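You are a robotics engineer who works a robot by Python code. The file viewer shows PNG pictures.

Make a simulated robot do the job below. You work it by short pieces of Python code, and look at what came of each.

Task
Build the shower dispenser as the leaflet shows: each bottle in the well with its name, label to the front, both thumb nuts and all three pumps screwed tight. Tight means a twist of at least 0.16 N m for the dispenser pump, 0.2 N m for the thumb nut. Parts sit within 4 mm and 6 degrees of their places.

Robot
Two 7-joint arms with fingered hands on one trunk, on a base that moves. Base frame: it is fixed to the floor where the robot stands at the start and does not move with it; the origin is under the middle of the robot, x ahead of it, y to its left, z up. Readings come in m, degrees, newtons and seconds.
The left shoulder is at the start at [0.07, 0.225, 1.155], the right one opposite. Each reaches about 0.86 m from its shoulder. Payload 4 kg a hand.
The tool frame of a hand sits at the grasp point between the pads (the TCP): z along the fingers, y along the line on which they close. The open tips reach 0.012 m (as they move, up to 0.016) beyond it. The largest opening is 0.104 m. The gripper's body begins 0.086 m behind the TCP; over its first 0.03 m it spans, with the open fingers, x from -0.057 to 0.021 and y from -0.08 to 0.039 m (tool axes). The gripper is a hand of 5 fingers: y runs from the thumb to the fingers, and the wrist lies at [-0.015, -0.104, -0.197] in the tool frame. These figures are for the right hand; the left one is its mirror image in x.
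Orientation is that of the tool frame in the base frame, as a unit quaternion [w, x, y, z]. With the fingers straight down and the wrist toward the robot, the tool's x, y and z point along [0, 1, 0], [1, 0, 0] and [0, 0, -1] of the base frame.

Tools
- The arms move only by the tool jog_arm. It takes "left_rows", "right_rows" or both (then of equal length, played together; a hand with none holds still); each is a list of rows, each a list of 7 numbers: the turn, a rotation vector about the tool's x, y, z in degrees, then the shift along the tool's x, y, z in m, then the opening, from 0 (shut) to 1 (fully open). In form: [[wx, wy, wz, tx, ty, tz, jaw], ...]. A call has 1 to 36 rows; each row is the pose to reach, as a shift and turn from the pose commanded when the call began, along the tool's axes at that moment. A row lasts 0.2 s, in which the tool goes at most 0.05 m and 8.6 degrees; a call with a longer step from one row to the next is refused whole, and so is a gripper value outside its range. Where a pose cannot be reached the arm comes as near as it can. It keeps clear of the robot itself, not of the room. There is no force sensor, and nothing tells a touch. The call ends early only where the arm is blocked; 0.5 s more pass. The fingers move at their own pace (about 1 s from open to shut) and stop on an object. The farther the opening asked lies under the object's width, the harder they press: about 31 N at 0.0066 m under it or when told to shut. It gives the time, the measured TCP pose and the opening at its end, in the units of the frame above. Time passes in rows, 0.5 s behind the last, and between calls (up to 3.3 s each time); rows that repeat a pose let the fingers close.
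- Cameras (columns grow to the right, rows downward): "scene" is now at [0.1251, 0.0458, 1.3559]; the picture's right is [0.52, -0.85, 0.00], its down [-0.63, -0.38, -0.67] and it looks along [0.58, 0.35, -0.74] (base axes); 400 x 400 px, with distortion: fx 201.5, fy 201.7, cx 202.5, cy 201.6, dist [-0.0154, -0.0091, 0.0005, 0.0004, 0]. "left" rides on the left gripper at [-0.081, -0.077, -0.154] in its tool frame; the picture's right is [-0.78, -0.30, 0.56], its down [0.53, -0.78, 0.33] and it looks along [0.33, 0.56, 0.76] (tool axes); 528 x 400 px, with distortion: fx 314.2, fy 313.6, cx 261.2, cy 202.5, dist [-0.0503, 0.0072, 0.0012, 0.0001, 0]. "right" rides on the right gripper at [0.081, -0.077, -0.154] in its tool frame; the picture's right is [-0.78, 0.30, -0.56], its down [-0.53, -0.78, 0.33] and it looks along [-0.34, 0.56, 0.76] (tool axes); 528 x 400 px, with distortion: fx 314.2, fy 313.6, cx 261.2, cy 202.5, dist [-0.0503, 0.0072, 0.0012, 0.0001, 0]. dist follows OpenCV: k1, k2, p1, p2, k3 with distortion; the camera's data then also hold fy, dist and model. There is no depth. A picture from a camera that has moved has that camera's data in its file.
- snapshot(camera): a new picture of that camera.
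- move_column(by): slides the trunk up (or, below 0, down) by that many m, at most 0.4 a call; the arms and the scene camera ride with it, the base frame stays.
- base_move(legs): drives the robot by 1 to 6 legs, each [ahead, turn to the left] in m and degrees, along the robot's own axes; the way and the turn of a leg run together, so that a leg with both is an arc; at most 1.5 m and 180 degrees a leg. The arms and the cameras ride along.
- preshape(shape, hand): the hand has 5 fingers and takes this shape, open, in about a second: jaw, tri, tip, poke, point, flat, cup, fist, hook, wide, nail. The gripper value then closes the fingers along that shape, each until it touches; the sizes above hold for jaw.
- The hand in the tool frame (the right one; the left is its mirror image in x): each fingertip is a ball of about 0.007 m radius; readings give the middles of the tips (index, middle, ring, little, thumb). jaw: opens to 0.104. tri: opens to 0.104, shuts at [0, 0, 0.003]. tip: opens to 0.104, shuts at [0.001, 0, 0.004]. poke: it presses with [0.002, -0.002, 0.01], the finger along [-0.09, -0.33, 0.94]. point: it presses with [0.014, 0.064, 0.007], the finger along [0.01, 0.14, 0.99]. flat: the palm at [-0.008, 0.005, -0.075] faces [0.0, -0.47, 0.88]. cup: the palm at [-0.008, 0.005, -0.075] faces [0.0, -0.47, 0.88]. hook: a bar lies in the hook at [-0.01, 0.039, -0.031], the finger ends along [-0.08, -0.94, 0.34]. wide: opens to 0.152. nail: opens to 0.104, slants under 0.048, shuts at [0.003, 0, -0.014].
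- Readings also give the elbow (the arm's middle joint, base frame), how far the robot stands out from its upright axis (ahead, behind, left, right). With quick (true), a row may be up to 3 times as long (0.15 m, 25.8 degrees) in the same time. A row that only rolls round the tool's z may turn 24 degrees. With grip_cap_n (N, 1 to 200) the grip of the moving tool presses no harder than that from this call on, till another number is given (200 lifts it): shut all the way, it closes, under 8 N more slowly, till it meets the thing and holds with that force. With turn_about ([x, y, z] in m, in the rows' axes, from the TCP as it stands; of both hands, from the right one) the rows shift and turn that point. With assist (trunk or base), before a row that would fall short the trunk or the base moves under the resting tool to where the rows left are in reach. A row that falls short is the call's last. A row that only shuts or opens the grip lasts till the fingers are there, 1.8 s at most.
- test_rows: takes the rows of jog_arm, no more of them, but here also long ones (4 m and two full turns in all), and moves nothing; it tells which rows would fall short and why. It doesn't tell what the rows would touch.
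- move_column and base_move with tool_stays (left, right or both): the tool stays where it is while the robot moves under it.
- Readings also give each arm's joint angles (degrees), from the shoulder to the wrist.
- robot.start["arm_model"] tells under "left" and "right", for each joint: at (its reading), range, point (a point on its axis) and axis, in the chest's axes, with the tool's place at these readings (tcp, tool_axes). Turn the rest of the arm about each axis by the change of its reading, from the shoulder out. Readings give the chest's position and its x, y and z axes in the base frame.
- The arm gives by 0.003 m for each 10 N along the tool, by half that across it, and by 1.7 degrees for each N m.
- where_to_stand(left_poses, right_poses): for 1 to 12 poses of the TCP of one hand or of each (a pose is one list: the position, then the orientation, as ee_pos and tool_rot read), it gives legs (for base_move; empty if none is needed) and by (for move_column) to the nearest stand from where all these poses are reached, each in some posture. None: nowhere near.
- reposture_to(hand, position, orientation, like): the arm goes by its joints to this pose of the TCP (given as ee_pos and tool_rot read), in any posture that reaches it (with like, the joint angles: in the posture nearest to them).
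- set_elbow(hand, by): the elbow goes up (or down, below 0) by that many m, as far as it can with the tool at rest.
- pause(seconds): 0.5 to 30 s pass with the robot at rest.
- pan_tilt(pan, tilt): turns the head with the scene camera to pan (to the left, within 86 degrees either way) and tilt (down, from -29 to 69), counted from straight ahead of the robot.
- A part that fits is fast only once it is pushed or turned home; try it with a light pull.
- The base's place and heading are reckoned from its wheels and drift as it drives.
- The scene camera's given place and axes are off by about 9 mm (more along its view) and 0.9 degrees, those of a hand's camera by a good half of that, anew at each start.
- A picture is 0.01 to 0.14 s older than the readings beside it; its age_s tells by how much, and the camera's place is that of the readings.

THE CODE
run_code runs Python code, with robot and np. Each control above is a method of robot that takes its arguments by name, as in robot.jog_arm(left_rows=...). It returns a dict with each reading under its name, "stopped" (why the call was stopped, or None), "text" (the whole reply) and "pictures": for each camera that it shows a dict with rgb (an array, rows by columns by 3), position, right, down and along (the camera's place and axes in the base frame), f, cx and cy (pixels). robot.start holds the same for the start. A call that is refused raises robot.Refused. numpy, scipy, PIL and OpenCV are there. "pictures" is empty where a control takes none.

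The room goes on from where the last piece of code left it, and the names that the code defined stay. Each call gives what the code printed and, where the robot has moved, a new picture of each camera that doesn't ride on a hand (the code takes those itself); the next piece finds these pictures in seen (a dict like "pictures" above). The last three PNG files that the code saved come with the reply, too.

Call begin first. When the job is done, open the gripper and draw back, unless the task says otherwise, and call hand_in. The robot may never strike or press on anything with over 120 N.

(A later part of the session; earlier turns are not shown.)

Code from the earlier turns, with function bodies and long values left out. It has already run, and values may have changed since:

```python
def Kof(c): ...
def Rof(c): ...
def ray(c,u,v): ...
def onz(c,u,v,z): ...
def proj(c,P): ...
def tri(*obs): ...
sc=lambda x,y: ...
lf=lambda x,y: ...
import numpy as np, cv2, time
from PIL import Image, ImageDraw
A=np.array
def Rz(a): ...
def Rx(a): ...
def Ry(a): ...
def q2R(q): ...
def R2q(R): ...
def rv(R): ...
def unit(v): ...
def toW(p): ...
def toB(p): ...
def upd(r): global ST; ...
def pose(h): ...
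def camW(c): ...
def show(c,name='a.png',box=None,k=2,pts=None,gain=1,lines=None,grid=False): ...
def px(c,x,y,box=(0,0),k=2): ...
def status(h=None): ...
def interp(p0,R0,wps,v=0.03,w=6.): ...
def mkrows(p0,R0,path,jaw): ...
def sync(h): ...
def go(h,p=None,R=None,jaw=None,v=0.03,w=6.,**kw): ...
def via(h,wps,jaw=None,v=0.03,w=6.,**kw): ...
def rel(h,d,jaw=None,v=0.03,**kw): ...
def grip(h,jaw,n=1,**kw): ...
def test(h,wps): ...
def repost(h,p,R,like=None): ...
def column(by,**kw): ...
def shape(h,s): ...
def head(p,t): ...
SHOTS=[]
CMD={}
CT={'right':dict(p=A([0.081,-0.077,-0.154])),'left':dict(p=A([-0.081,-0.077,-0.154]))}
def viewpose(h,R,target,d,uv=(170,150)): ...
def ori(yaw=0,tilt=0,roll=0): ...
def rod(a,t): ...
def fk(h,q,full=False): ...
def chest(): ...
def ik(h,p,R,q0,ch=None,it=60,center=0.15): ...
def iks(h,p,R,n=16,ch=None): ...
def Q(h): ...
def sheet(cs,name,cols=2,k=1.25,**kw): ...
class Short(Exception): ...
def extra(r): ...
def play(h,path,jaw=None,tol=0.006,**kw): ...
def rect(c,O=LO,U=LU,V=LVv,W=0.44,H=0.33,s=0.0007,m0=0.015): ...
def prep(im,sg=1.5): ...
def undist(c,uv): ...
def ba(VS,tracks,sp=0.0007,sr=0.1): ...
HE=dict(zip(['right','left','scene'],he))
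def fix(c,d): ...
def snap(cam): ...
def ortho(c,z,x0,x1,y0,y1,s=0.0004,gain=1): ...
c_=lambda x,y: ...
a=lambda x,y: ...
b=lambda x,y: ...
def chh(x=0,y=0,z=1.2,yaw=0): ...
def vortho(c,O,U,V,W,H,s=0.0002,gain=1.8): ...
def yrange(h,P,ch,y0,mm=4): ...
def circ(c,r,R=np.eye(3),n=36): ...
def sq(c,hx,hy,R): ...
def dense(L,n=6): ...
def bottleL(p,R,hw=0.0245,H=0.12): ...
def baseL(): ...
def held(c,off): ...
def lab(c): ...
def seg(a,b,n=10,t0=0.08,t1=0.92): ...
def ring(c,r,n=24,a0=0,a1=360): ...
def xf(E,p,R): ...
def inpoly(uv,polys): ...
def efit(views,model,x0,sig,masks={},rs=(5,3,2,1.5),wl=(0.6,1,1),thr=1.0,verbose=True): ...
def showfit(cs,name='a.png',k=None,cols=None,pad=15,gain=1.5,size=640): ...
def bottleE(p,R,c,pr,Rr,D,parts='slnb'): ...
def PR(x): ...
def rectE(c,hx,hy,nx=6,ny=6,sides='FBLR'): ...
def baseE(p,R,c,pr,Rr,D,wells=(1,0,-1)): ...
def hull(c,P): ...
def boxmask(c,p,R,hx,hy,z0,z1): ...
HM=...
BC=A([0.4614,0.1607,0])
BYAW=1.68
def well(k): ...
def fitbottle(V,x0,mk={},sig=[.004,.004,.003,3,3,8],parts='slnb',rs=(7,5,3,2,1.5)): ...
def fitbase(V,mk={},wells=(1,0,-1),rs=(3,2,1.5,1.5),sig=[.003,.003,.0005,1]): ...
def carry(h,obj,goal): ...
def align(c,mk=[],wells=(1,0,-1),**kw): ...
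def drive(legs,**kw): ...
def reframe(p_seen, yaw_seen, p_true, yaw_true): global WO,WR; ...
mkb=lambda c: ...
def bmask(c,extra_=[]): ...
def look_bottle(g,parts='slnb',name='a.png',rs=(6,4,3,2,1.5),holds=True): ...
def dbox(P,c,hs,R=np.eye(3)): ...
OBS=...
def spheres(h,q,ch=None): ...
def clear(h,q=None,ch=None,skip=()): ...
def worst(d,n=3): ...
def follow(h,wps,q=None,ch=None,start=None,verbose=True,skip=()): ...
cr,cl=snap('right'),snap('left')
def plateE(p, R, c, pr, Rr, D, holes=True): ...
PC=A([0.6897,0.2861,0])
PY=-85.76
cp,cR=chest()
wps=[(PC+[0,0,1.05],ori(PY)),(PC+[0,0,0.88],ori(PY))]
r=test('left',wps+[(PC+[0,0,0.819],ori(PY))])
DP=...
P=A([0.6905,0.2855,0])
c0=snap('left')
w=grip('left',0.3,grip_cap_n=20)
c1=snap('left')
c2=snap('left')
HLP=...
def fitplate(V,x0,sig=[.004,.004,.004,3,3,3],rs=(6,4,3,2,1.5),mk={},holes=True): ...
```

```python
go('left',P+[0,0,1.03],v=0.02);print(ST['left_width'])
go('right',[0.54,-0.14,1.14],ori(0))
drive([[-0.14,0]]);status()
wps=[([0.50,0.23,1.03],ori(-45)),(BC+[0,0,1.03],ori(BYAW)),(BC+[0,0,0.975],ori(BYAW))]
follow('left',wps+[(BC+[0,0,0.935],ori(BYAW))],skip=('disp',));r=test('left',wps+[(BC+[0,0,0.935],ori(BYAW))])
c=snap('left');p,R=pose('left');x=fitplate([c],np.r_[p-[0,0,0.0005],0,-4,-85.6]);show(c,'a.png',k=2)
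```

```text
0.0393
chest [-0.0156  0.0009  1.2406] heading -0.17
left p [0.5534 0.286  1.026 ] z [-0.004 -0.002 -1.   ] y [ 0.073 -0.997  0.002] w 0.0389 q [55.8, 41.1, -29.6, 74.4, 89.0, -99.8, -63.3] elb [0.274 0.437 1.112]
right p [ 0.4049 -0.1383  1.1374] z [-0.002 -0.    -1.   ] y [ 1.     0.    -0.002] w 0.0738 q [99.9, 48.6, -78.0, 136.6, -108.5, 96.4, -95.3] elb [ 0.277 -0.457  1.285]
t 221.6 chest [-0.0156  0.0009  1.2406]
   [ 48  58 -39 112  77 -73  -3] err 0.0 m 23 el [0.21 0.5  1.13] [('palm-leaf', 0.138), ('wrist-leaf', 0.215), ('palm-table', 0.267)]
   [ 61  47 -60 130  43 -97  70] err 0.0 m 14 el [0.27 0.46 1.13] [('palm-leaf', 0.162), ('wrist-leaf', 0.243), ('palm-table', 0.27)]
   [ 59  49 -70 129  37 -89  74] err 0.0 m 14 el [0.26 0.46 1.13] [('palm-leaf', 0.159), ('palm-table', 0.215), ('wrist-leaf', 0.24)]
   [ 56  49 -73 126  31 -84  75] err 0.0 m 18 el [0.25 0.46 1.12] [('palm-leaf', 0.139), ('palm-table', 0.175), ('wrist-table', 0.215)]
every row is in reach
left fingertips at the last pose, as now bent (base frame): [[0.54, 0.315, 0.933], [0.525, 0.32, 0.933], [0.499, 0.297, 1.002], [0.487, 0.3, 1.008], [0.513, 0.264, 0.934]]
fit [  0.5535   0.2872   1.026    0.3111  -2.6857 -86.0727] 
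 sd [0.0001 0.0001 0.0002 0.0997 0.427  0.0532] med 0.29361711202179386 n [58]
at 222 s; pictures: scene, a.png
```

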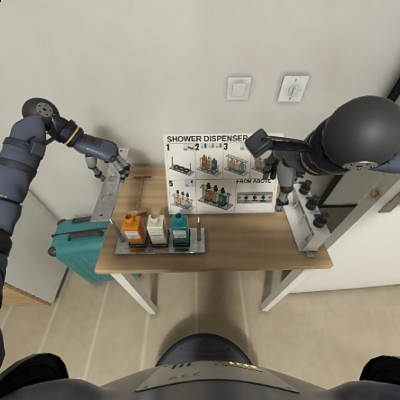

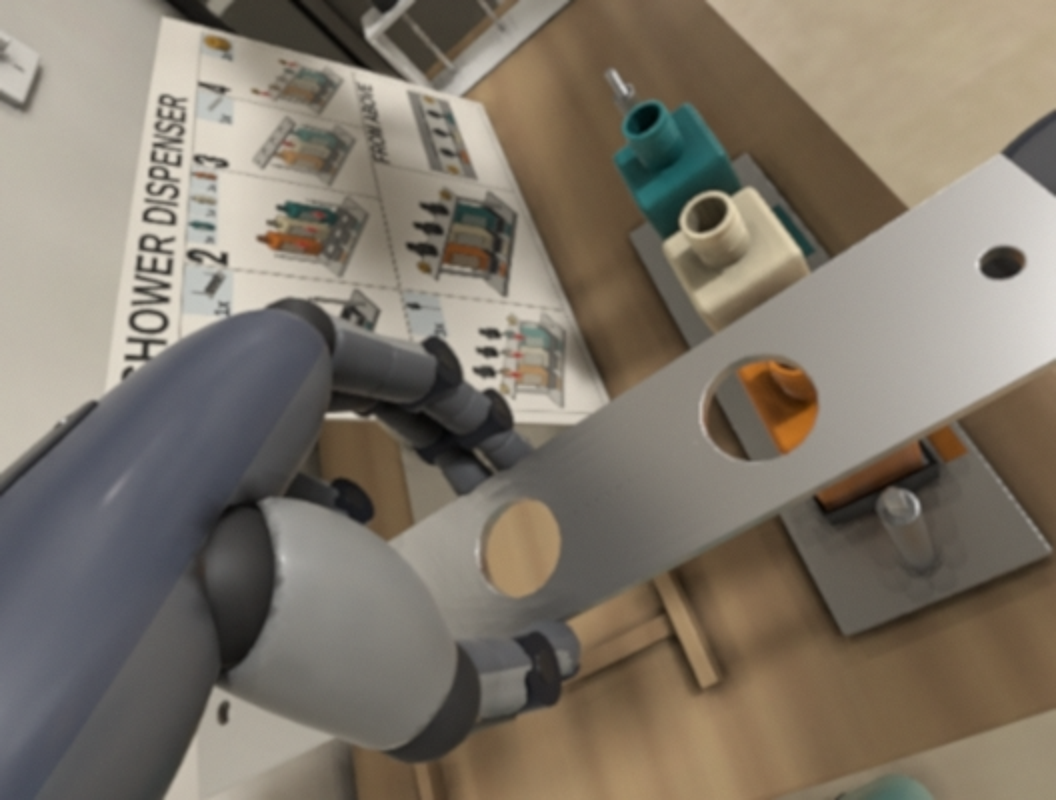

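```python
via('left',[([0.50,0.23,1.03],ori(-45)),(BC+[0,0,1.03],ori(BYAW)),(BC+[0,0,0.985],ori(BYAW))],v=0.02,w=5);status('left')
lib13='''
def armgap(h,q,qo=None,ch=None,shift=(0,0,0)):
    o='left' if h=='right' else 'right';S1=spheres(h,q,ch);S2=spheres(o,Q(o) if qo is None else qo,ch)
    return min((float(np.linalg.norm(P[:,None]-(P2+A(shift))[None],axis=-1).min()-r-r2),n+'/'+n2) for n,(P,r) in S1.items() for n2,(P2,r2) in S2.items())
def camat(h,p,R):
    Rc=R@CT[h]['R'];c=dict(SHOTS[2]);c.update(position=A(p)+R@CT[h]['p'],right=Rc[:,0],down=Rc[:,1],along=Rc[:,2]);return fix(c,HE[h])
def seen(h,p,R,pts,m=12):
    c=camat(h,p,R);pts=A(pts)
    if ((pts-c['position'])@c['along']).min()<0.05: return False
    X=(pts-c['position'])@Rof(c)
    if np.abs(X[:,:2]/X[:,2:]).max()>1: return False
    uv=proj(c,pts)
    return all(m<u<528-m and m<v<400-m and cv2.pointPolygonTest(A(HM[h],np.float32),(float(u),float(v)),True)<-m for u,v in uv)
def findview(h,pts,score,lo,hi,n=3000,top=25,shift=(0,0,0),seed=0,tipgap=0.03):
    rng=np.random.default_rng(seed);C=[]
    for x in rng.uniform(lo,hi,(n,6)):
        p,R=x[:3],ori(*x[3:]);T=A([[0,0.06,0.005],[0,-0.06,0.005],[-0.04*(1 if h=='right' else -1),0.06,0]])@R.T+p
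        if min(dbox(T,*OBS[o]).min() for o in OBS)<tipgap: continue
        if seen(h,p,R,pts): C.append((score(camat(h,p,R)['position']),x))
    C.sort(key=lambda c:c[0]);out=[]
    for s,x in C[:top*4]:
        q,e,m,el=ik(h,x[:3],ori(*x[3:]),Q(h),it=30)
        if e<0.002 and m>6:
            g=armgap(h,q,shift=shift);w=worst(clear(h,q),1)[0]
            if g[0]>0.04 and w[1]>0.03:
                out.append(x);print(round(s,3),x.round(3),camat(h,x[:3],ori(*x[3:]))['position'].round(3),q.round().astype(int),round(g[0],3),g[1],w)
                if len(out)>=4:break
    return out
def post(k,z=0): return BC+Rz(BYAW)@[0,k*0.135,0]+[0,0,z]
'''
exec(lib13)
pts=[post(1,0.93),post(1,0.97),post(-1,0.93),post(-1,0.97),BC+[0,0,0.95]]
out=findview('right',pts,lambda c:np.linalg.norm(c-post(1,0.95))+1.5*abs(c[2]-1.03),[0.28,-0.15,0.84,20,0,-25],[0.42,0.15,1.02,85,35,25],shift=(0,0,-0.05))
```

```text
left p [0.4585 0.1624 0.9864] z [ 0.001 -0.004 -1.   ] y [1.    0.029 0.001] w 0.0387 q [38.5, 38.7, -42.8, 128.9, 28.4, -100.9, 56.3] elb [0.228 0.419 1.044]
t 226.4 chest [-0.0182  0.0008  1.2433]
0.547 [  0.414  -0.08    0.99   73.366  30.973 -18.802] [ 0.254 -0.174  1.047] [  54   66  -82  132 -155   14 -157] 0.102 palm/cam ('palm-disp', 0.109)
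0.557 [ 0.403 -0.116  0.95  59.261 32.905  1.158] [ 0.255 -0.212  1.033] [  61   71  -97  125 -147   -1 -151] 0.157 palm/cam ('palm-pumps', 0.09)
0.567 [ 0.38  -0.107  0.949 44.305 31.471 12.815] [ 0.233 -0.188  1.047] [  27   70  -62  130 -148    9 -146] 0.154 palm/cam ('palm-pumps', 0.108)
0.576 [ 0.322 -0.122  0.911 49.146 24.658 15.428] [ 0.195 -0.21   1.029] [  46   76  -91  131 -145    3 -148] 0.184 palm/cam ('palm-pumps', 0.123)
at 226 s; pictures: scene
```

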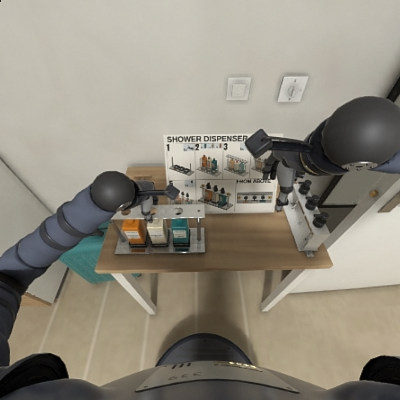

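```python
out=findview('right',pts,lambda c:np.linalg.norm(c-post(1,0.95))+0.7*abs(c[2]-1.03),[0.28,-0.10,0.84,30,0,-25],[0.40,0.12,1.0,80,25,15],n=8000,top=60,shift=(0,0,-0.05),seed=1)
cl=snap('left');show(cl,'a.png',k=2.4,lines=baseL())
```

```text
Traceback (most recent call last):
  File "code56", line 2, in <module>
    out=findview('right',pts,lambda c:np.linalg.norm(c-post(1,0.95))+0.7*abs(c[2]-1.03),[0.28,-0.10,0.84,30,0,-25],[0.40,0.12,1.0,80,25,15],n=8000,top=60,shift=(0,0,-0.05),seed=1)
TypeError: 'dict' object is not callable
at 226 s; pictures: none, as the robot has not moved
```

```python
lib13=lib13.replace('seen(','visible(');exec(lib13)
out=findview('right',pts,lambda c:np.linalg.norm(c-post(1,0.95))+0.7*abs(c[2]-1.03),[0.28,-0.10,0.84,30,0,-25],[0.40,0.12,1.0,80,25,15],n=8000,top=60,shift=(0,0,-0.05),seed=1)
cl=snap('left');show(cl,'a.png',k=2.4,lines=baseL())
```

```text
0.555 [ 0.335 -0.04   0.841 68.844 23.757 12.845] [ 0.24  -0.161  0.96 ] [  69   49 -120  113 -144   -6 -149] 0.167 palm/cam ('palm-disp', 0.047)
0.577 [ 0.386 -0.097  0.971 50.623 19.661 11.34 ] [ 0.26  -0.172  1.098] [  76   67 -103  131 -127   18 -150] 0.126 palm/cam ('palm-disp', 0.107)
0.623 [ 0.286 -0.089  0.842 69.74  24.568 13.104] [ 0.193 -0.213  0.959] [  70   59 -126  119 -150  -11 -151] 0.208 palm/cam ('palm-table', 0.071)
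at 226 s; pictures: a.png
```

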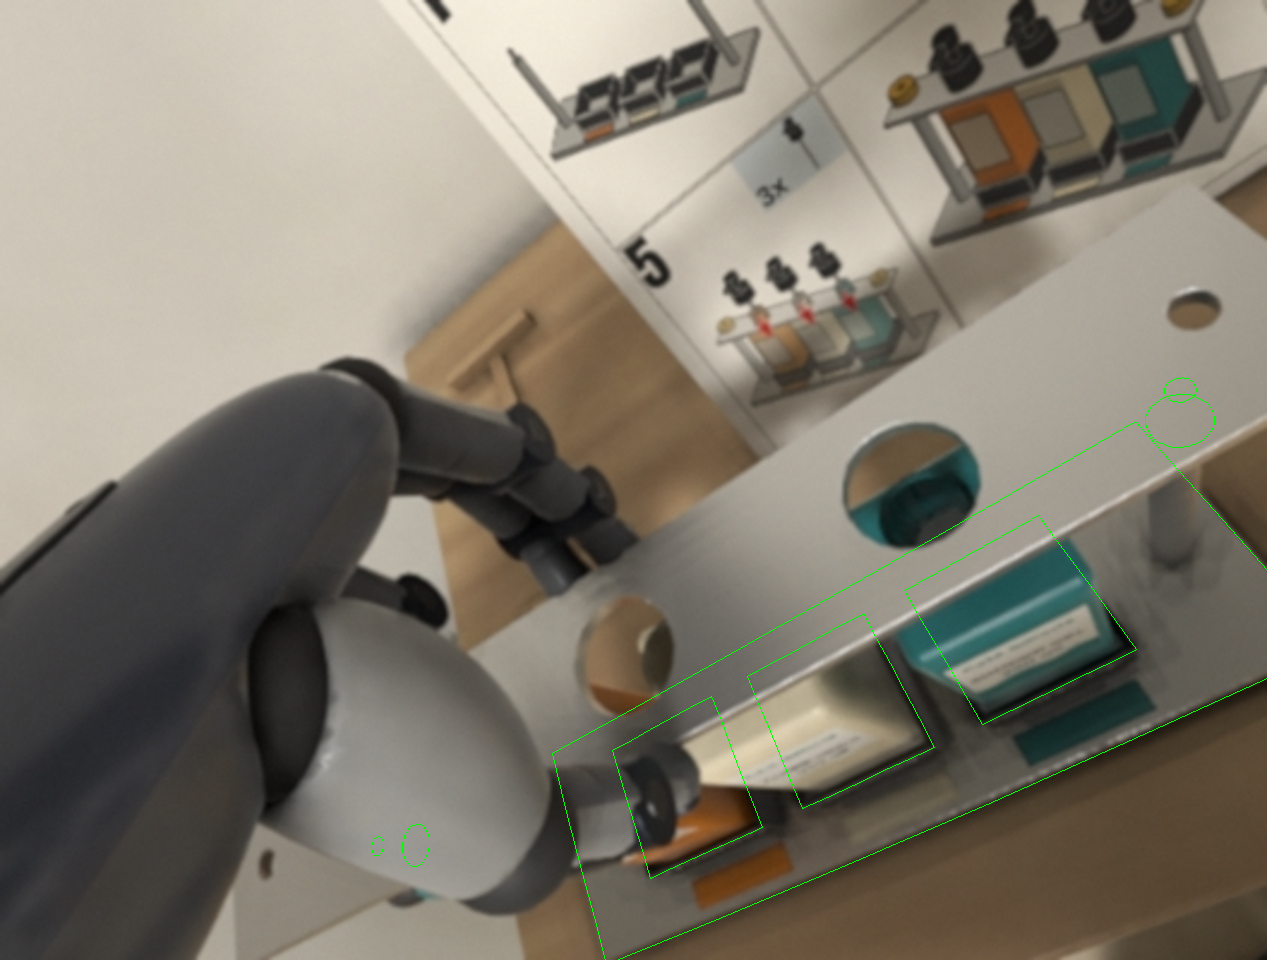

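```python
out=findview('right',pts,lambda c:np.linalg.norm(c-post(1,0.95))+0.7*abs(c[2]-1.03),[0.28,-0.20,0.84,-10,-10,-35],[0.46,0.05,1.04,80,40,30],n=12000,top=100,shift=(0,0,-0.05),seed=2)
```

```text
0.443 [ 0.428  0.006  0.963 42.302 39.988 18.558] [ 0.278 -0.093  1.038] [  28   46  -60  120 -151   14 -148] 0.068 palm/cam ('palm-disp', 0.054)
0.458 [ 0.46   0.027  0.998 40.221  9.116  9.003] [ 0.338 -0.002  1.147] [  80   35  -93  117 -132   49 -122] 0.042 cam/cam ('palm-disp', 0.072)
0.467 [ 0.425 -0.022  0.967 33.874 39.302 22.738] [ 0.269 -0.108  1.046] [  18   47  -49  124 -152   17 -146] 0.091 palm/cam ('palm-disp', 0.069)
0.467 [ 0.45  -0.018  0.979 54.402 38.032  4.723] [ 0.297 -0.114  1.052] [  45   52  -72  120 -149   14 -148] 0.077 palm/cam ('palm-disp', 0.073)
at 226 s; pictures: none, as the robot has not moved
```

```python
pv_,Rv_=A([0.41,-0.075,0.965]),ori(50,38,8)
print(visible('right',pv_,Rv_,pts))
wps=[([0.43,-0.14,1.06],ori(30,15,5)),([0.41,-0.11,0.98],Rv_),(pv_,Rv_)]
q,e,m=follow('right',wps);r=test('right',wps)
if 'every row' in r['text']:
    via('right',wps);status('right');print(armgap('right',Q('right')))
    cr=snap('right');show(cr,'a.png',k=2.4,lines=baseL())
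```

```text
True
   [  83   69  -87  138 -131   49 -126] err 0.0 m 3 el [ 0.19 -0.53  1.23] [('palm-pumps', 0.16), ('upper-door', 0.185), ('palm-disp', 0.195)]
   [  41   71  -73  127 -150    0 -143] err 0.0 m 6 el [ 0.14 -0.53  1.15] [('palm-pumps', 0.099), ('wrist-pumps', 0.103), ('fore-pumps', 0.105)]
   [  32   63  -64  126 -149    7 -150] err 0.0 m 15 el [ 0.14 -0.51  1.11] [('palm-disp', 0.099), ('fore-pumps', 0.107), ('wrist-pumps', 0.113)]
every row is in reach
right fingertips at the last pose, as now bent (base frame): [[0.699, 0.183, 0.991], [0.712, 0.193, 0.99], [0.77, 0.14, 1.003], [0.783, 0.141, 1.006], [0.74, 0.127, 0.937]]
right p [ 0.4076 -0.0758  0.9674] z [ 0.288  0.561 -0.776] y [0.5   0.603 0.621] w 0.0738 q [34.5, 64.3, -67.1, 127.0, -158.4, 6.5, -139.4] elb [ 0.146 -0.512  1.113]
t 229.6 chest [-0.0189  0.0009  1.2415]
(0.14274556471778996, 'palm/cam')
at 230 s; pictures: scene, a.png
```

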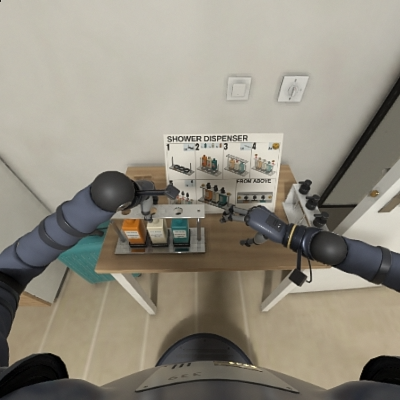

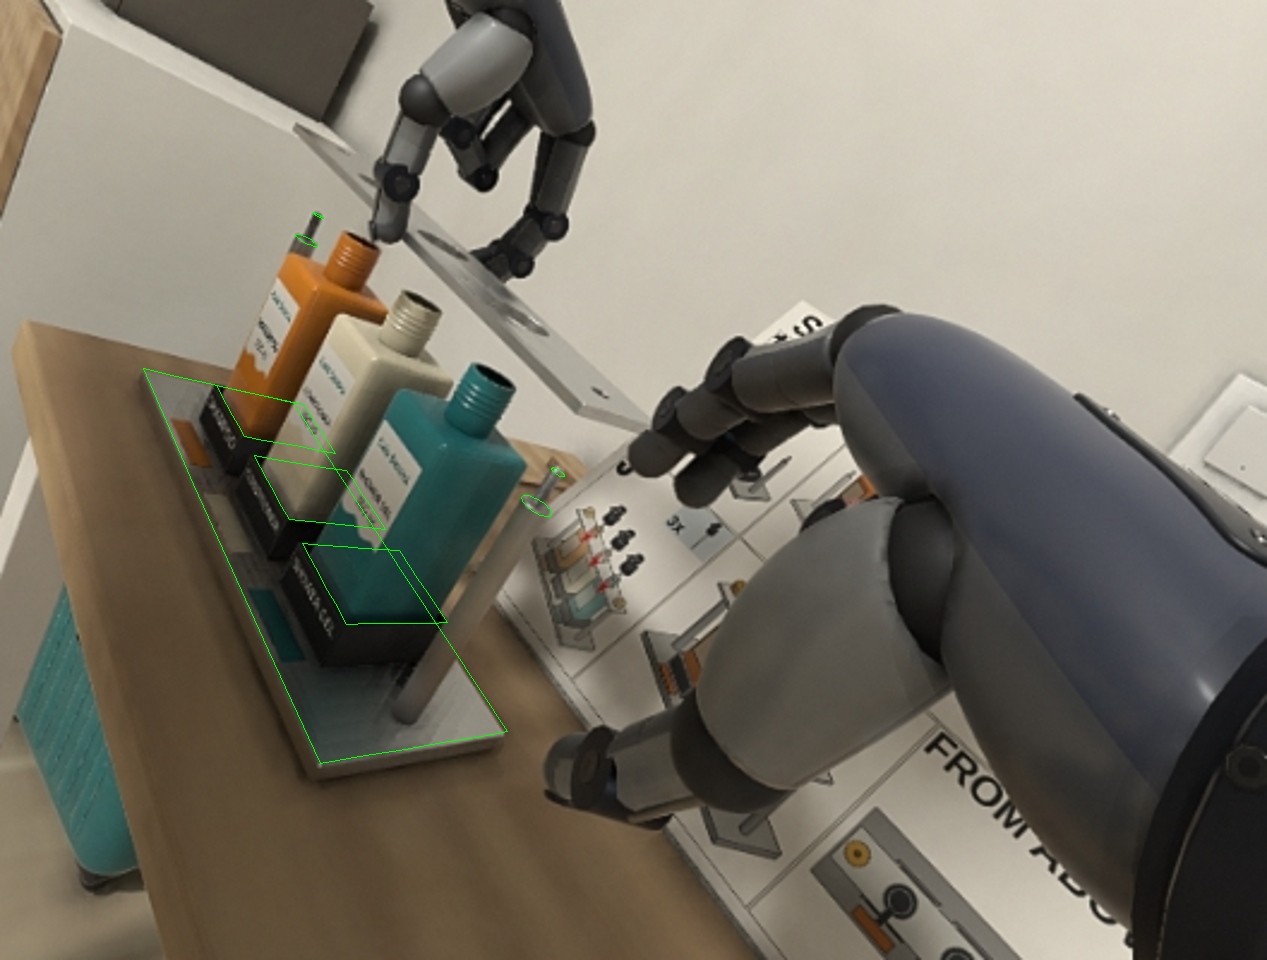

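```python
lib14='''
def cylE(c0,r,z0,z1,e,n=6):
    d=unit((e-A(c0))*[1,1,0]);D=np.linalg.norm((e-A(c0))[:2]);m=np.cross(d,[0,0,1.]);s=r/D;k=np.sqrt(1-s*s)
    return np.vstack([seg(A(c0)+r*(g*m*k+d*s)+[0,0,z0],A(c0)+r*(g*m*k+d*s)+[0,0,z1],n) for g in(1,-1)])
def asmE(p,R,c,pr,Rr,D,parts='tfp'):
    rp,zp,rs_,zs,ps=D;e=Rr.T@(c['position']-pr);E=[]
    if 't' in parts:
        for k in(1,-1): E.append(rectE([-0.0403,k*0.075,0],0.0058,0.0239,3,8))
    if 'f' in parts:
        E.append(rectE([0,0,0],0.05,0.155,8,16,'B'+('L' if e[1]<0.155 else '')+('R' if e[1]>-0.155 else '')+('F' if e[0]>-0.05 else '')))
    if 'p' in parts:
        for k in(1,-1): E.append(cylE([0,k*ps,0],rp,0.015,zp-0.002,e,10))
    if 's' in parts:
        for k in(1,-1): E.append(cylE([0,k*ps,0],rs_,zp+0.005,zs-0.002,e,5))
    return xf(np.vstack(E),p,R)
'''
exec(lib14)
o=Image.new('RGB',(1320,1100));o.paste(show(cr,None,(110,40,176,150),10,gain=1.2),(0,0));o.paste(show(cr,None,(206,130,272,240),10,gain=1.2),(660,0));o.save('a.png')
show(SHOTS[50],'b.png',(165,160,225,215),14)
V=[SHOTS[i] for i in(5,7,20,48,50,58)]
def mod(x,c,xr): return asmE(A(x[:3]),Rz(x[3]),c,A(xr[:3]),Rz(xr[3]),x[4:],'tps')
x=efit(V,mod,[BC[0],BC[1],0.8105,BYAW,0.007,0.12,0.003,0.138,0.135],[.002,.002,.0005,1,.001,.0001,.001,.0001,.002],{c['id']:[HM['right']] for c in V},rs=(3,2,1.5))
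showfit(V,'c.png',cols=3,size=440)
```

```text
fit [0.4614 0.1608 0.8107 1.6095 0.0064 0.12   0.0028 0.138  0.135 ] 
 sd [0.     0.     0.0001 0.02   0.     0.0001 0.     0.0001 0.    ] med 0.23395255620193378 n [101, 63, 79, 77, 77, 69]
at 230 s; pictures: a.png, b.png, c.png
```

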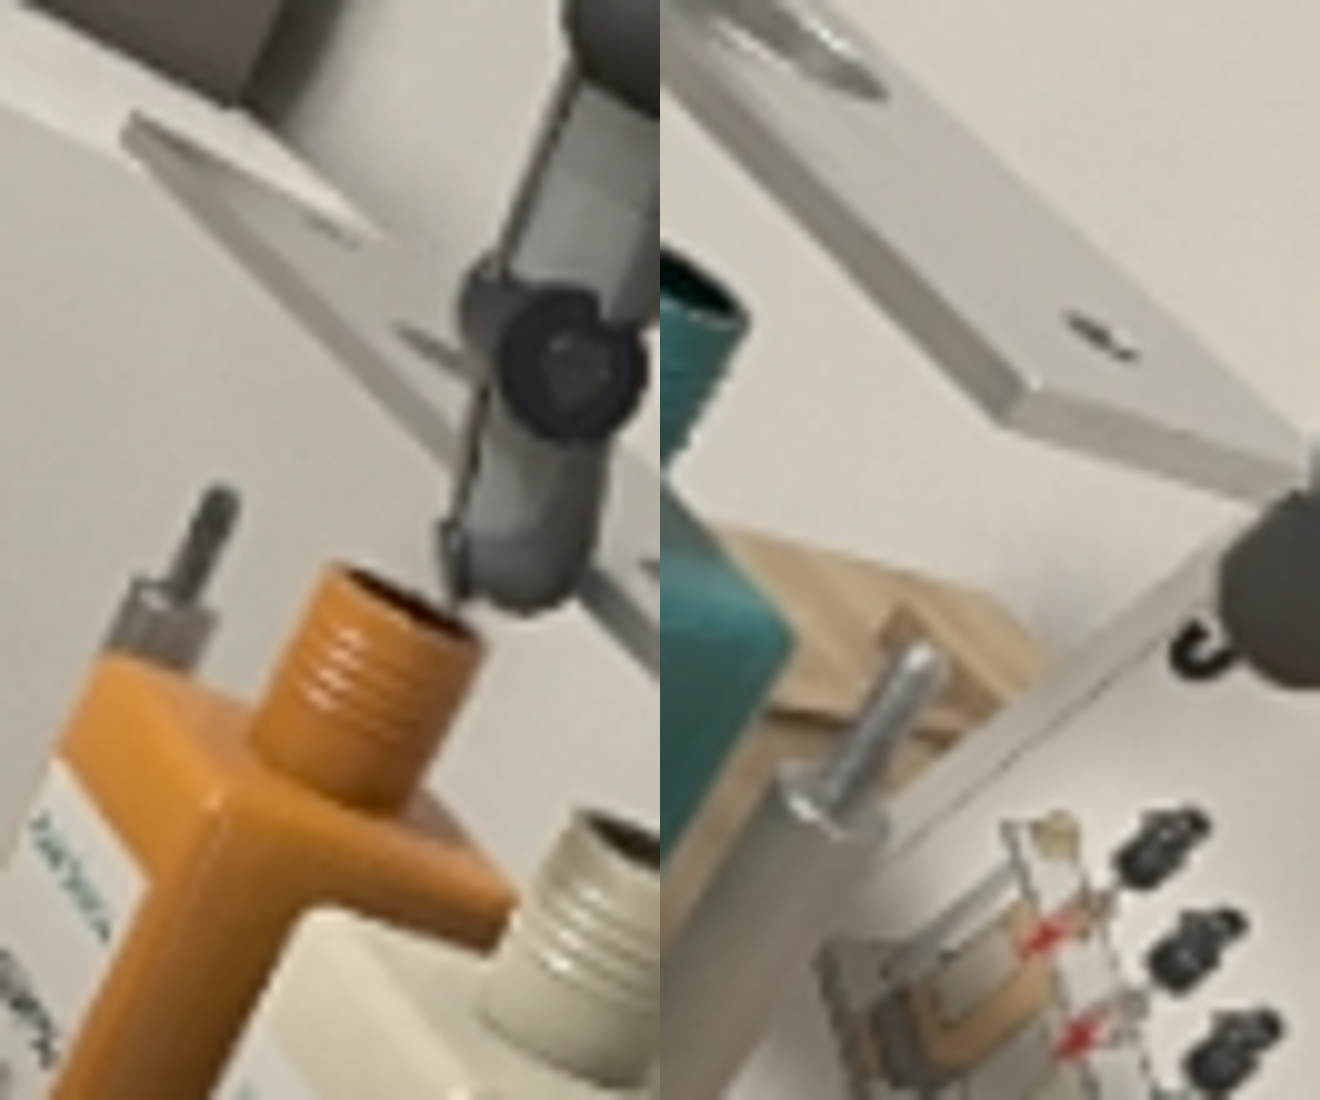

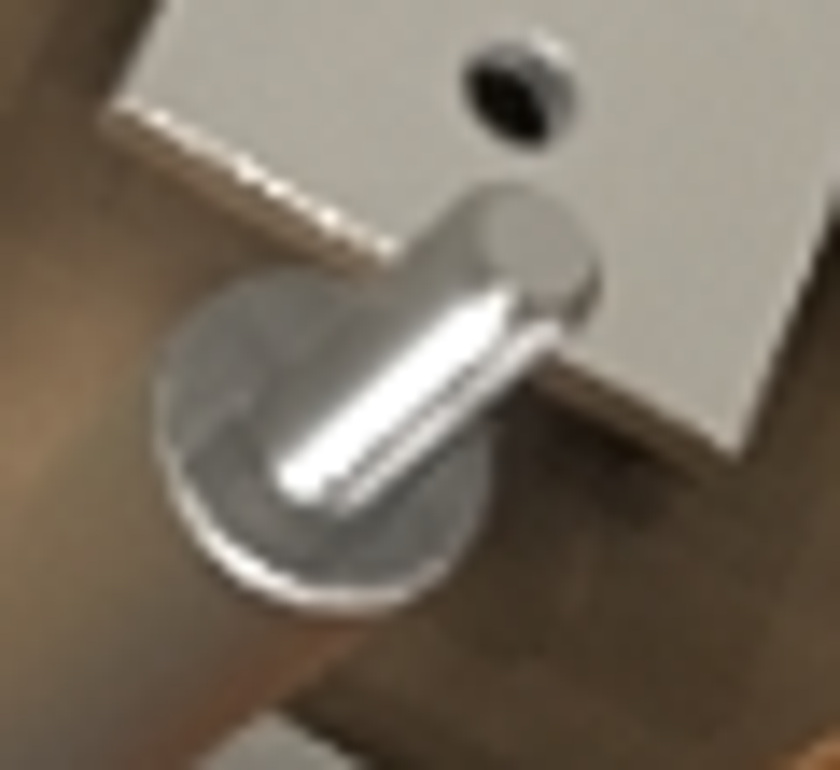

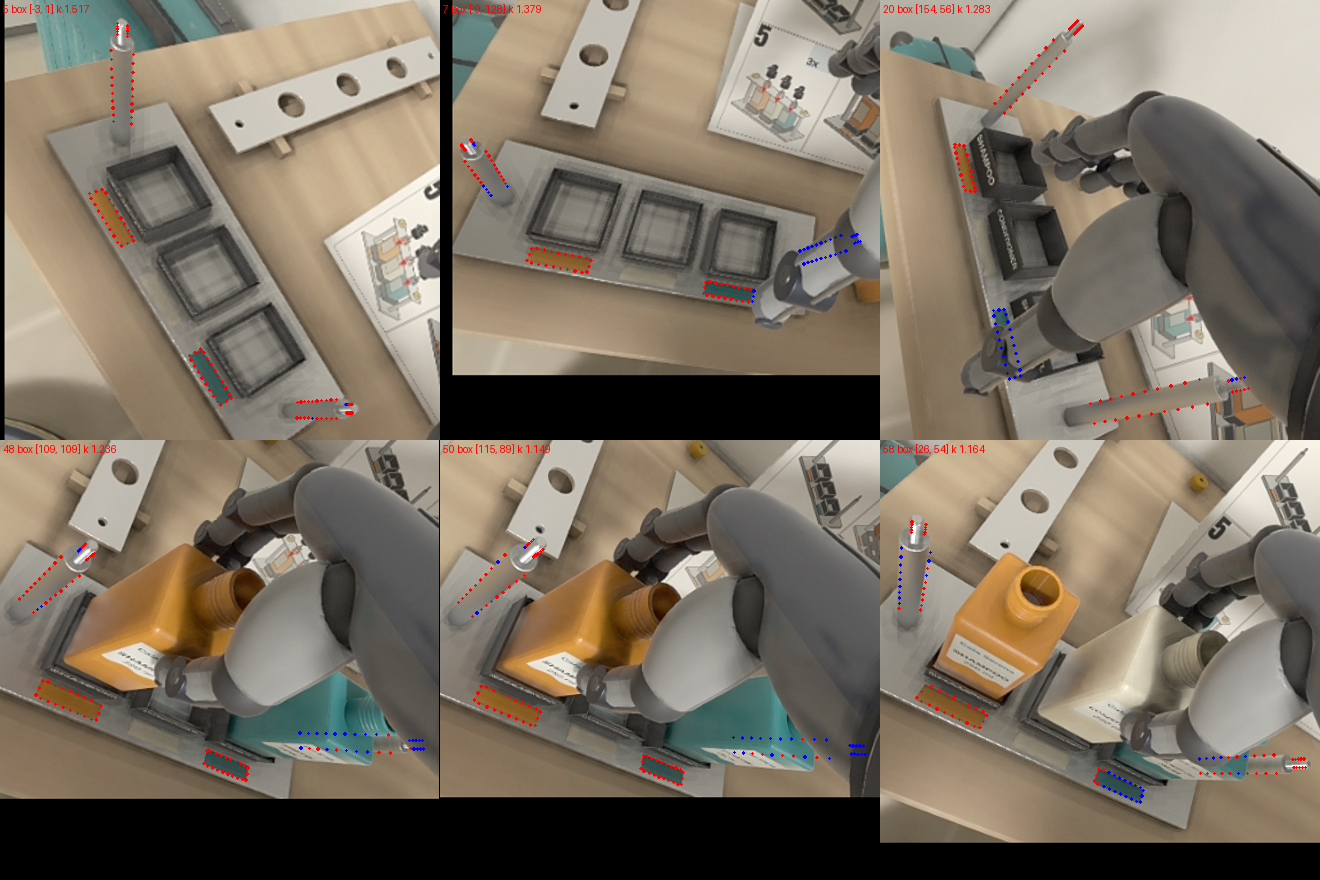

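```python
DA=A([0.0065,0.12,0.003,0.138,0.135]);DP=A([0.024,0.1525,0.004,0.0034,0.0133,0.135,0.075])
def align2(c,mk,parts='tfps',rs=(4,3,2,1.5),sig=[.003,.003,.001,0.4],verbose=True):
    def mod(x,c,xr): return asmE(A(x[:3]),Rz(x[3]),c,A(xr[:3]),Rz(xr[3]),DA,parts)
    x=efit([c],mod,[BC[0],BC[1],0.8105,BYAW],sig,{c['id']:mk},rs=rs,verbose=verbose)
    dR=Rz(BYAW-x[3]);c['position']=A([BC[0],BC[1],0.8105])+dR@(c['position']-x[:3])
    for k in('right','down','along'): c[k]=dR@c[k]
    P,ok=c['fit'];c['fit']=((P-x[:3])@dR.T+[BC[0],BC[1],0.8105],ok);c['afit']=c['fit']
    return x
def bm(c): return [boxmask(c,well(k)+[0,0,0.81],Rz(BYAW),0.026,0.026,0.0,0.12) for k in (1,0,-1)]
def look_plate(z,rs=(5,3,2,1.5),g=None,holes=True):
    cr,cl=snap('right'),snap('left');g=np.r_[BC[:2],z,0,0,BYAW] if g is None else g
    pm=lambda c:[boxmask(c,*PR(g),0.027,0.156,-0.006,0.002)]
    align2(cr,[HM['right']]+bm(cr)+pm(cr));align2(cl,HLP+bm(cl)+pm(cl),'tfp')
    p,R=pose('left');th=[boxmask(cr,p+R@[0,-0.033,0],R,0.011,0.011,-0.06,0.013),boxmask(cr,p+R@[0,0.033,0],R,0.02,0.011,-0.06,0.002)]
    x=fitplate([cr,cl],g,rs=rs,mk={cr['id']:th},holes=holes)
    for c in(cr,cl): c['fit']=tuple(np.concatenate([a,b]) for a,b in zip(c['fit'],c['afit']))
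    o=Image.new('RGB',(1320,1500));o.paste(show(cr,None,(50,40,300,330),3.0,pts=cr['fit'][0][cr['fit'][1]],gain=1.2),(0,0));o.paste(show(cl,None,(88,70,528,400),2,pts=cl['fit'][0][cl['fit'][1]],gain=1.2),(0,860))
    o.paste(show(cr,None,(205,150,275,220),6),(760,0));o.paste(show(cr,None,(105,55,175,125),6),(760,430));o.paste(show(cl,None,(470,100,525,155),8),(880,860));o.save('a.png')
    p,R=PR(x)
    for k in(1,-1): print('hole',k,((p+R@[0,k*0.135,-0.004])-post(k))*1000)
    return x
go('left',BC+[0.001,-0.001,0.966],v=0.008)
xp=look_plate(0.966)
```

```text
fit [0.4617 0.1619 0.8095 1.6612] 
 sd [0.0003 0.0005 0.0004 0.0779] med 0.21600273850063106 n [87]
fit [0.4624 0.1604 0.8097 1.719 ] 
 sd [0.0001 0.0001 0.0004 0.0528] med 0.15291292520549607 n [54]
fit [ 0.4577  0.1582  0.9684  0.8258 -0.3853  1.7224] 
 sd [0.0001 0.0001 0.0001 0.0407 0.2118 0.0415] med 0.25573834162966946 n [82, 68]
hole 1 [ -3.7434  -2.5074 966.3737]
hole -1 [ -3.5313  -2.473  962.4825]
at 230 s; pictures: scene, a.png
```

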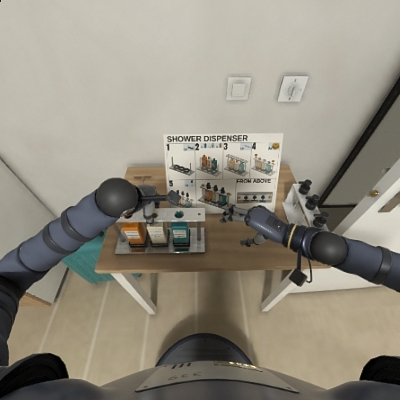

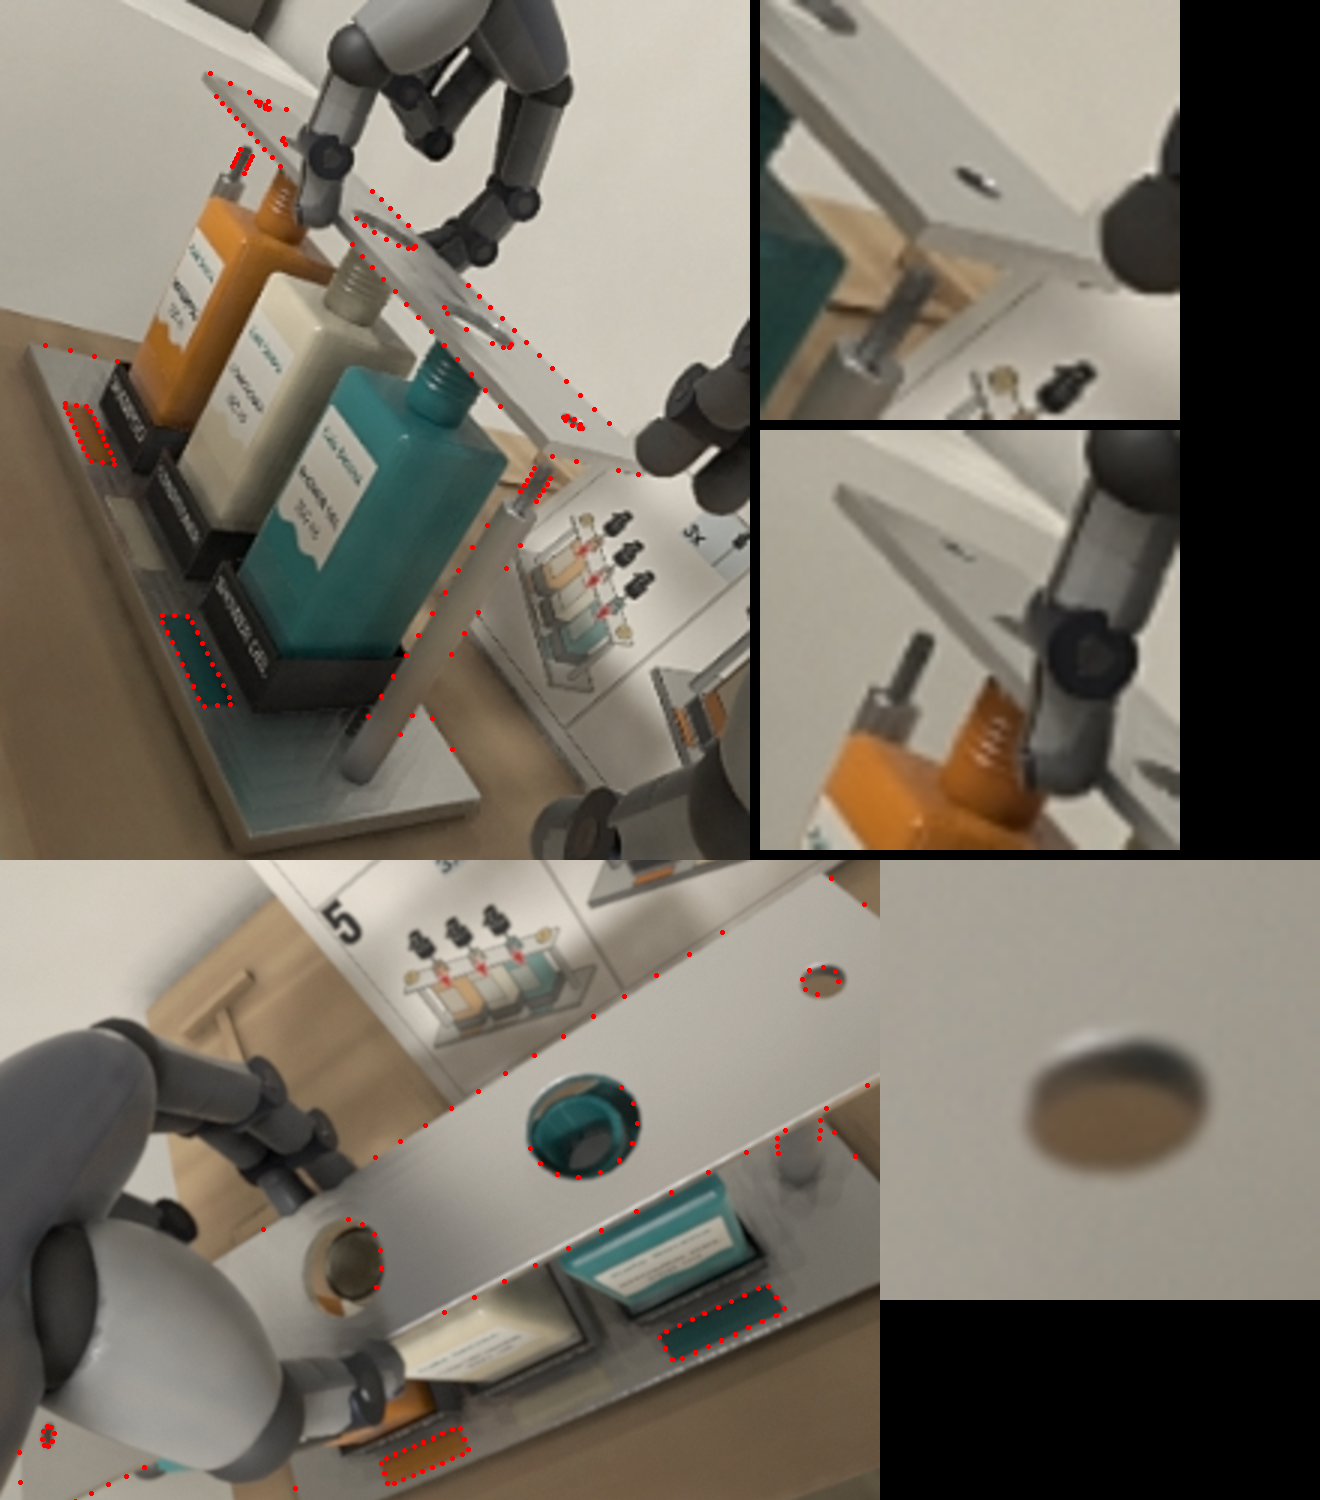

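```python
DP[3]=0.0036
G=BC+[0,0,0.963]
go('left',*carry('left',(xp[:3],PR(np.r_[xp[:4],0,xp[5]])[1]),(G,Rz(BYAW))),v=0.005)
xp=look_plate(0.963,rs=(3,2,1.5));print(pose('left')[0]-CMD['left'][0])
```

```text
fit [0.4618 0.1615 0.8096 1.6199] 
 sd [0.0004 0.0005 0.0004 0.078 ] med 0.24333636192123906 n [87]
fit [0.4616 0.1609 0.8107 1.7034] 
 sd [0.0001 0.0001 0.0004 0.0509] med 0.14747925585762553 n [51]
fit [ 0.4619  0.1606  0.9628  0.3779 -0.6024  1.5771] 
 sd [0.0001 0.0001 0.0001 0.0399 0.1996 0.0396] med 0.2420530487648031 n [84, 67]
hole 1 [  0.8197  -0.0647 959.66  ]
hole -1 [  0.3443  -0.0724 957.8792]
[-0.0013  0.0004  0.0026]
at 231 s; pictures: scene, a.png
```

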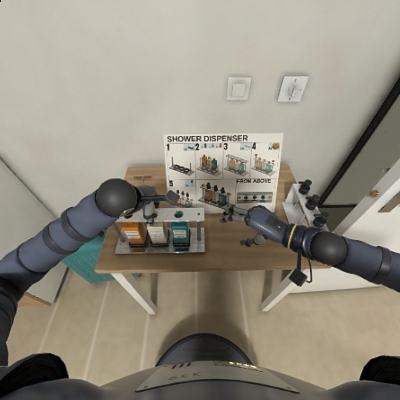

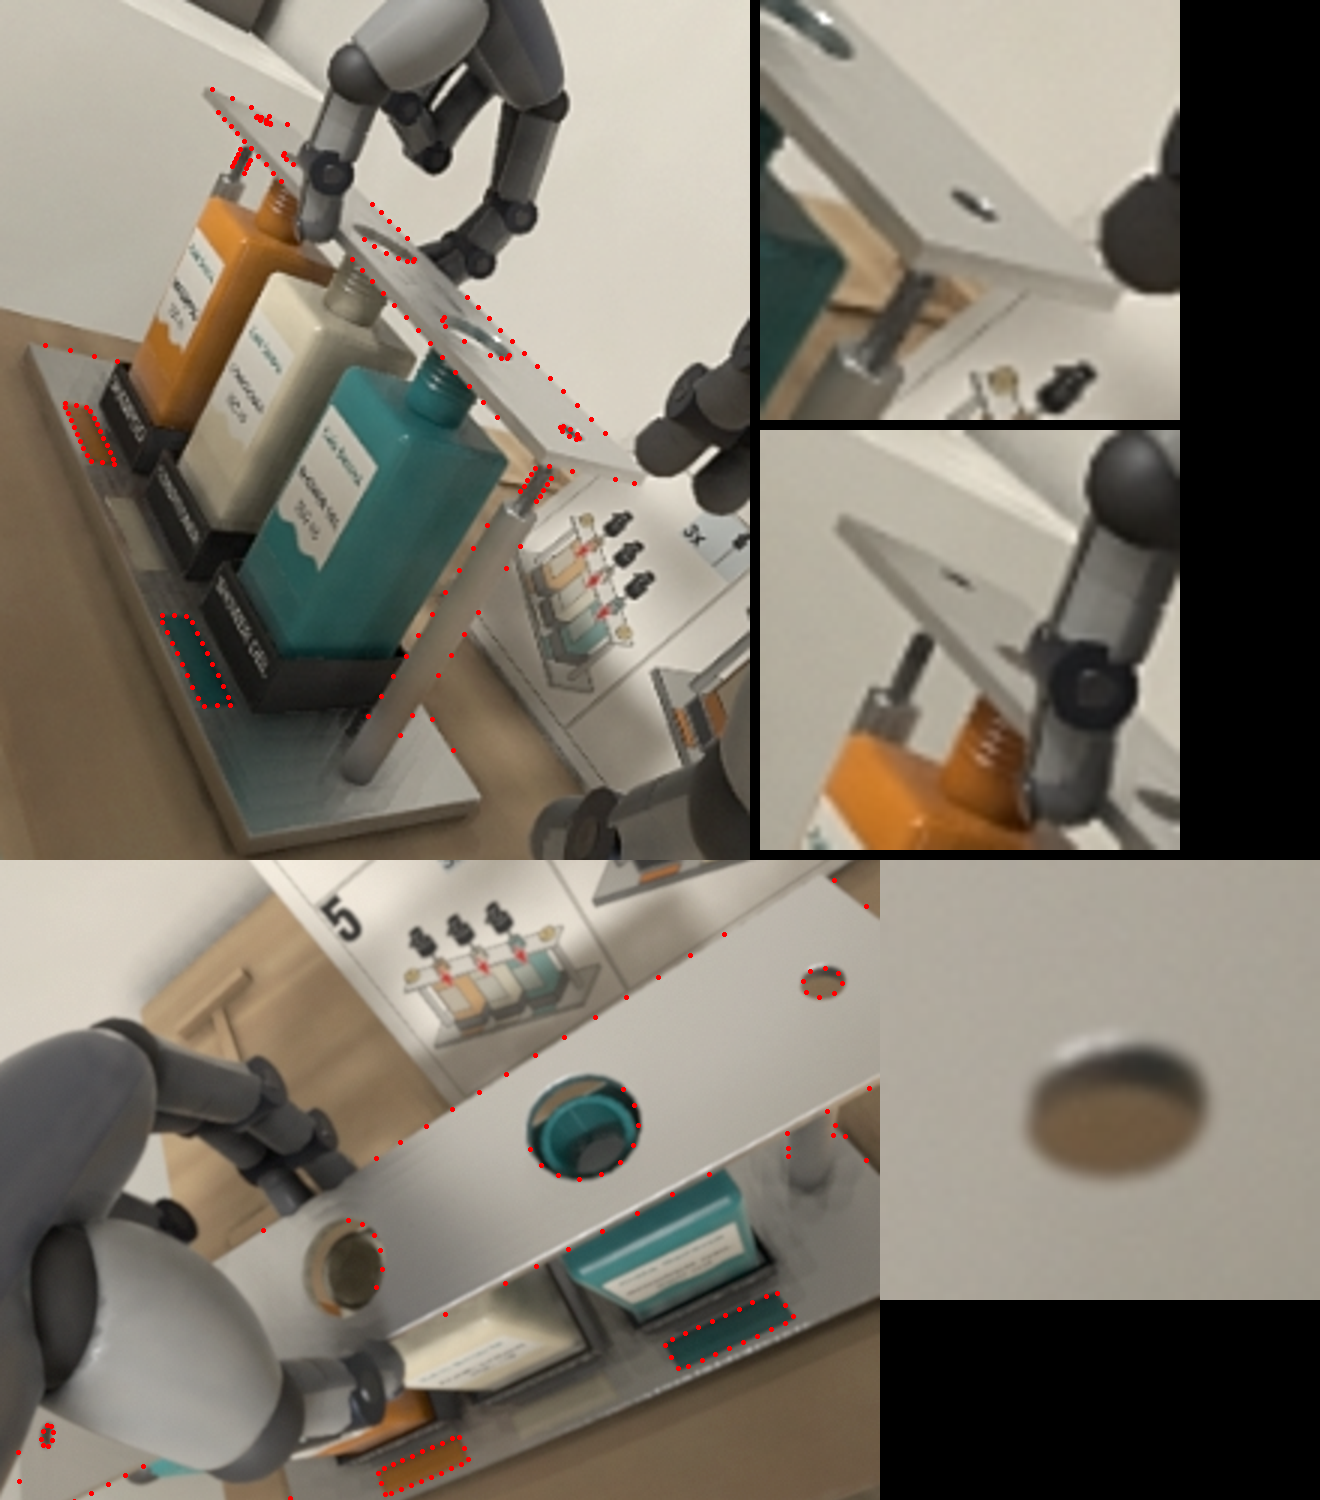

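```python
G=BC+[0,0,0.9545]
go('left',*carry('left',(xp[:3],PR(np.r_[xp[:3],xp[3]*0.7,0,xp[5]])[1]),(G,Rz(BYAW))),v=0.002)
xp=look_plate(0.9545,rs=(3,2,1.5));print(pose('left')[0]-CMD['left'][0])
```

```text
fit [0.4617 0.1614 0.8096 1.573 ] 
 sd [0.0004 0.0005 0.0004 0.0909] med 0.1450016906697573 n [70]
fit [0.4625 0.1615 0.8106 1.6617] 
 sd [0.0001 0.0001 0.0004 0.0512] med 0.14738139633235658 n [50]
fit [ 0.4617  0.1606  0.9552  0.0548 -1.1053  1.5834] 
 sd [0.0001 0.0001 0.0001 0.0393 0.2012 0.039 ] med 0.21691224452735483 n [87, 66]
hole 1 [  0.6014  -0.0932 951.2902]
hole -1 [  0.1486  -0.106  951.0317]
[-0.0009  0.0001  0.0038]
at 233 s; pictures: scene, a.png
```

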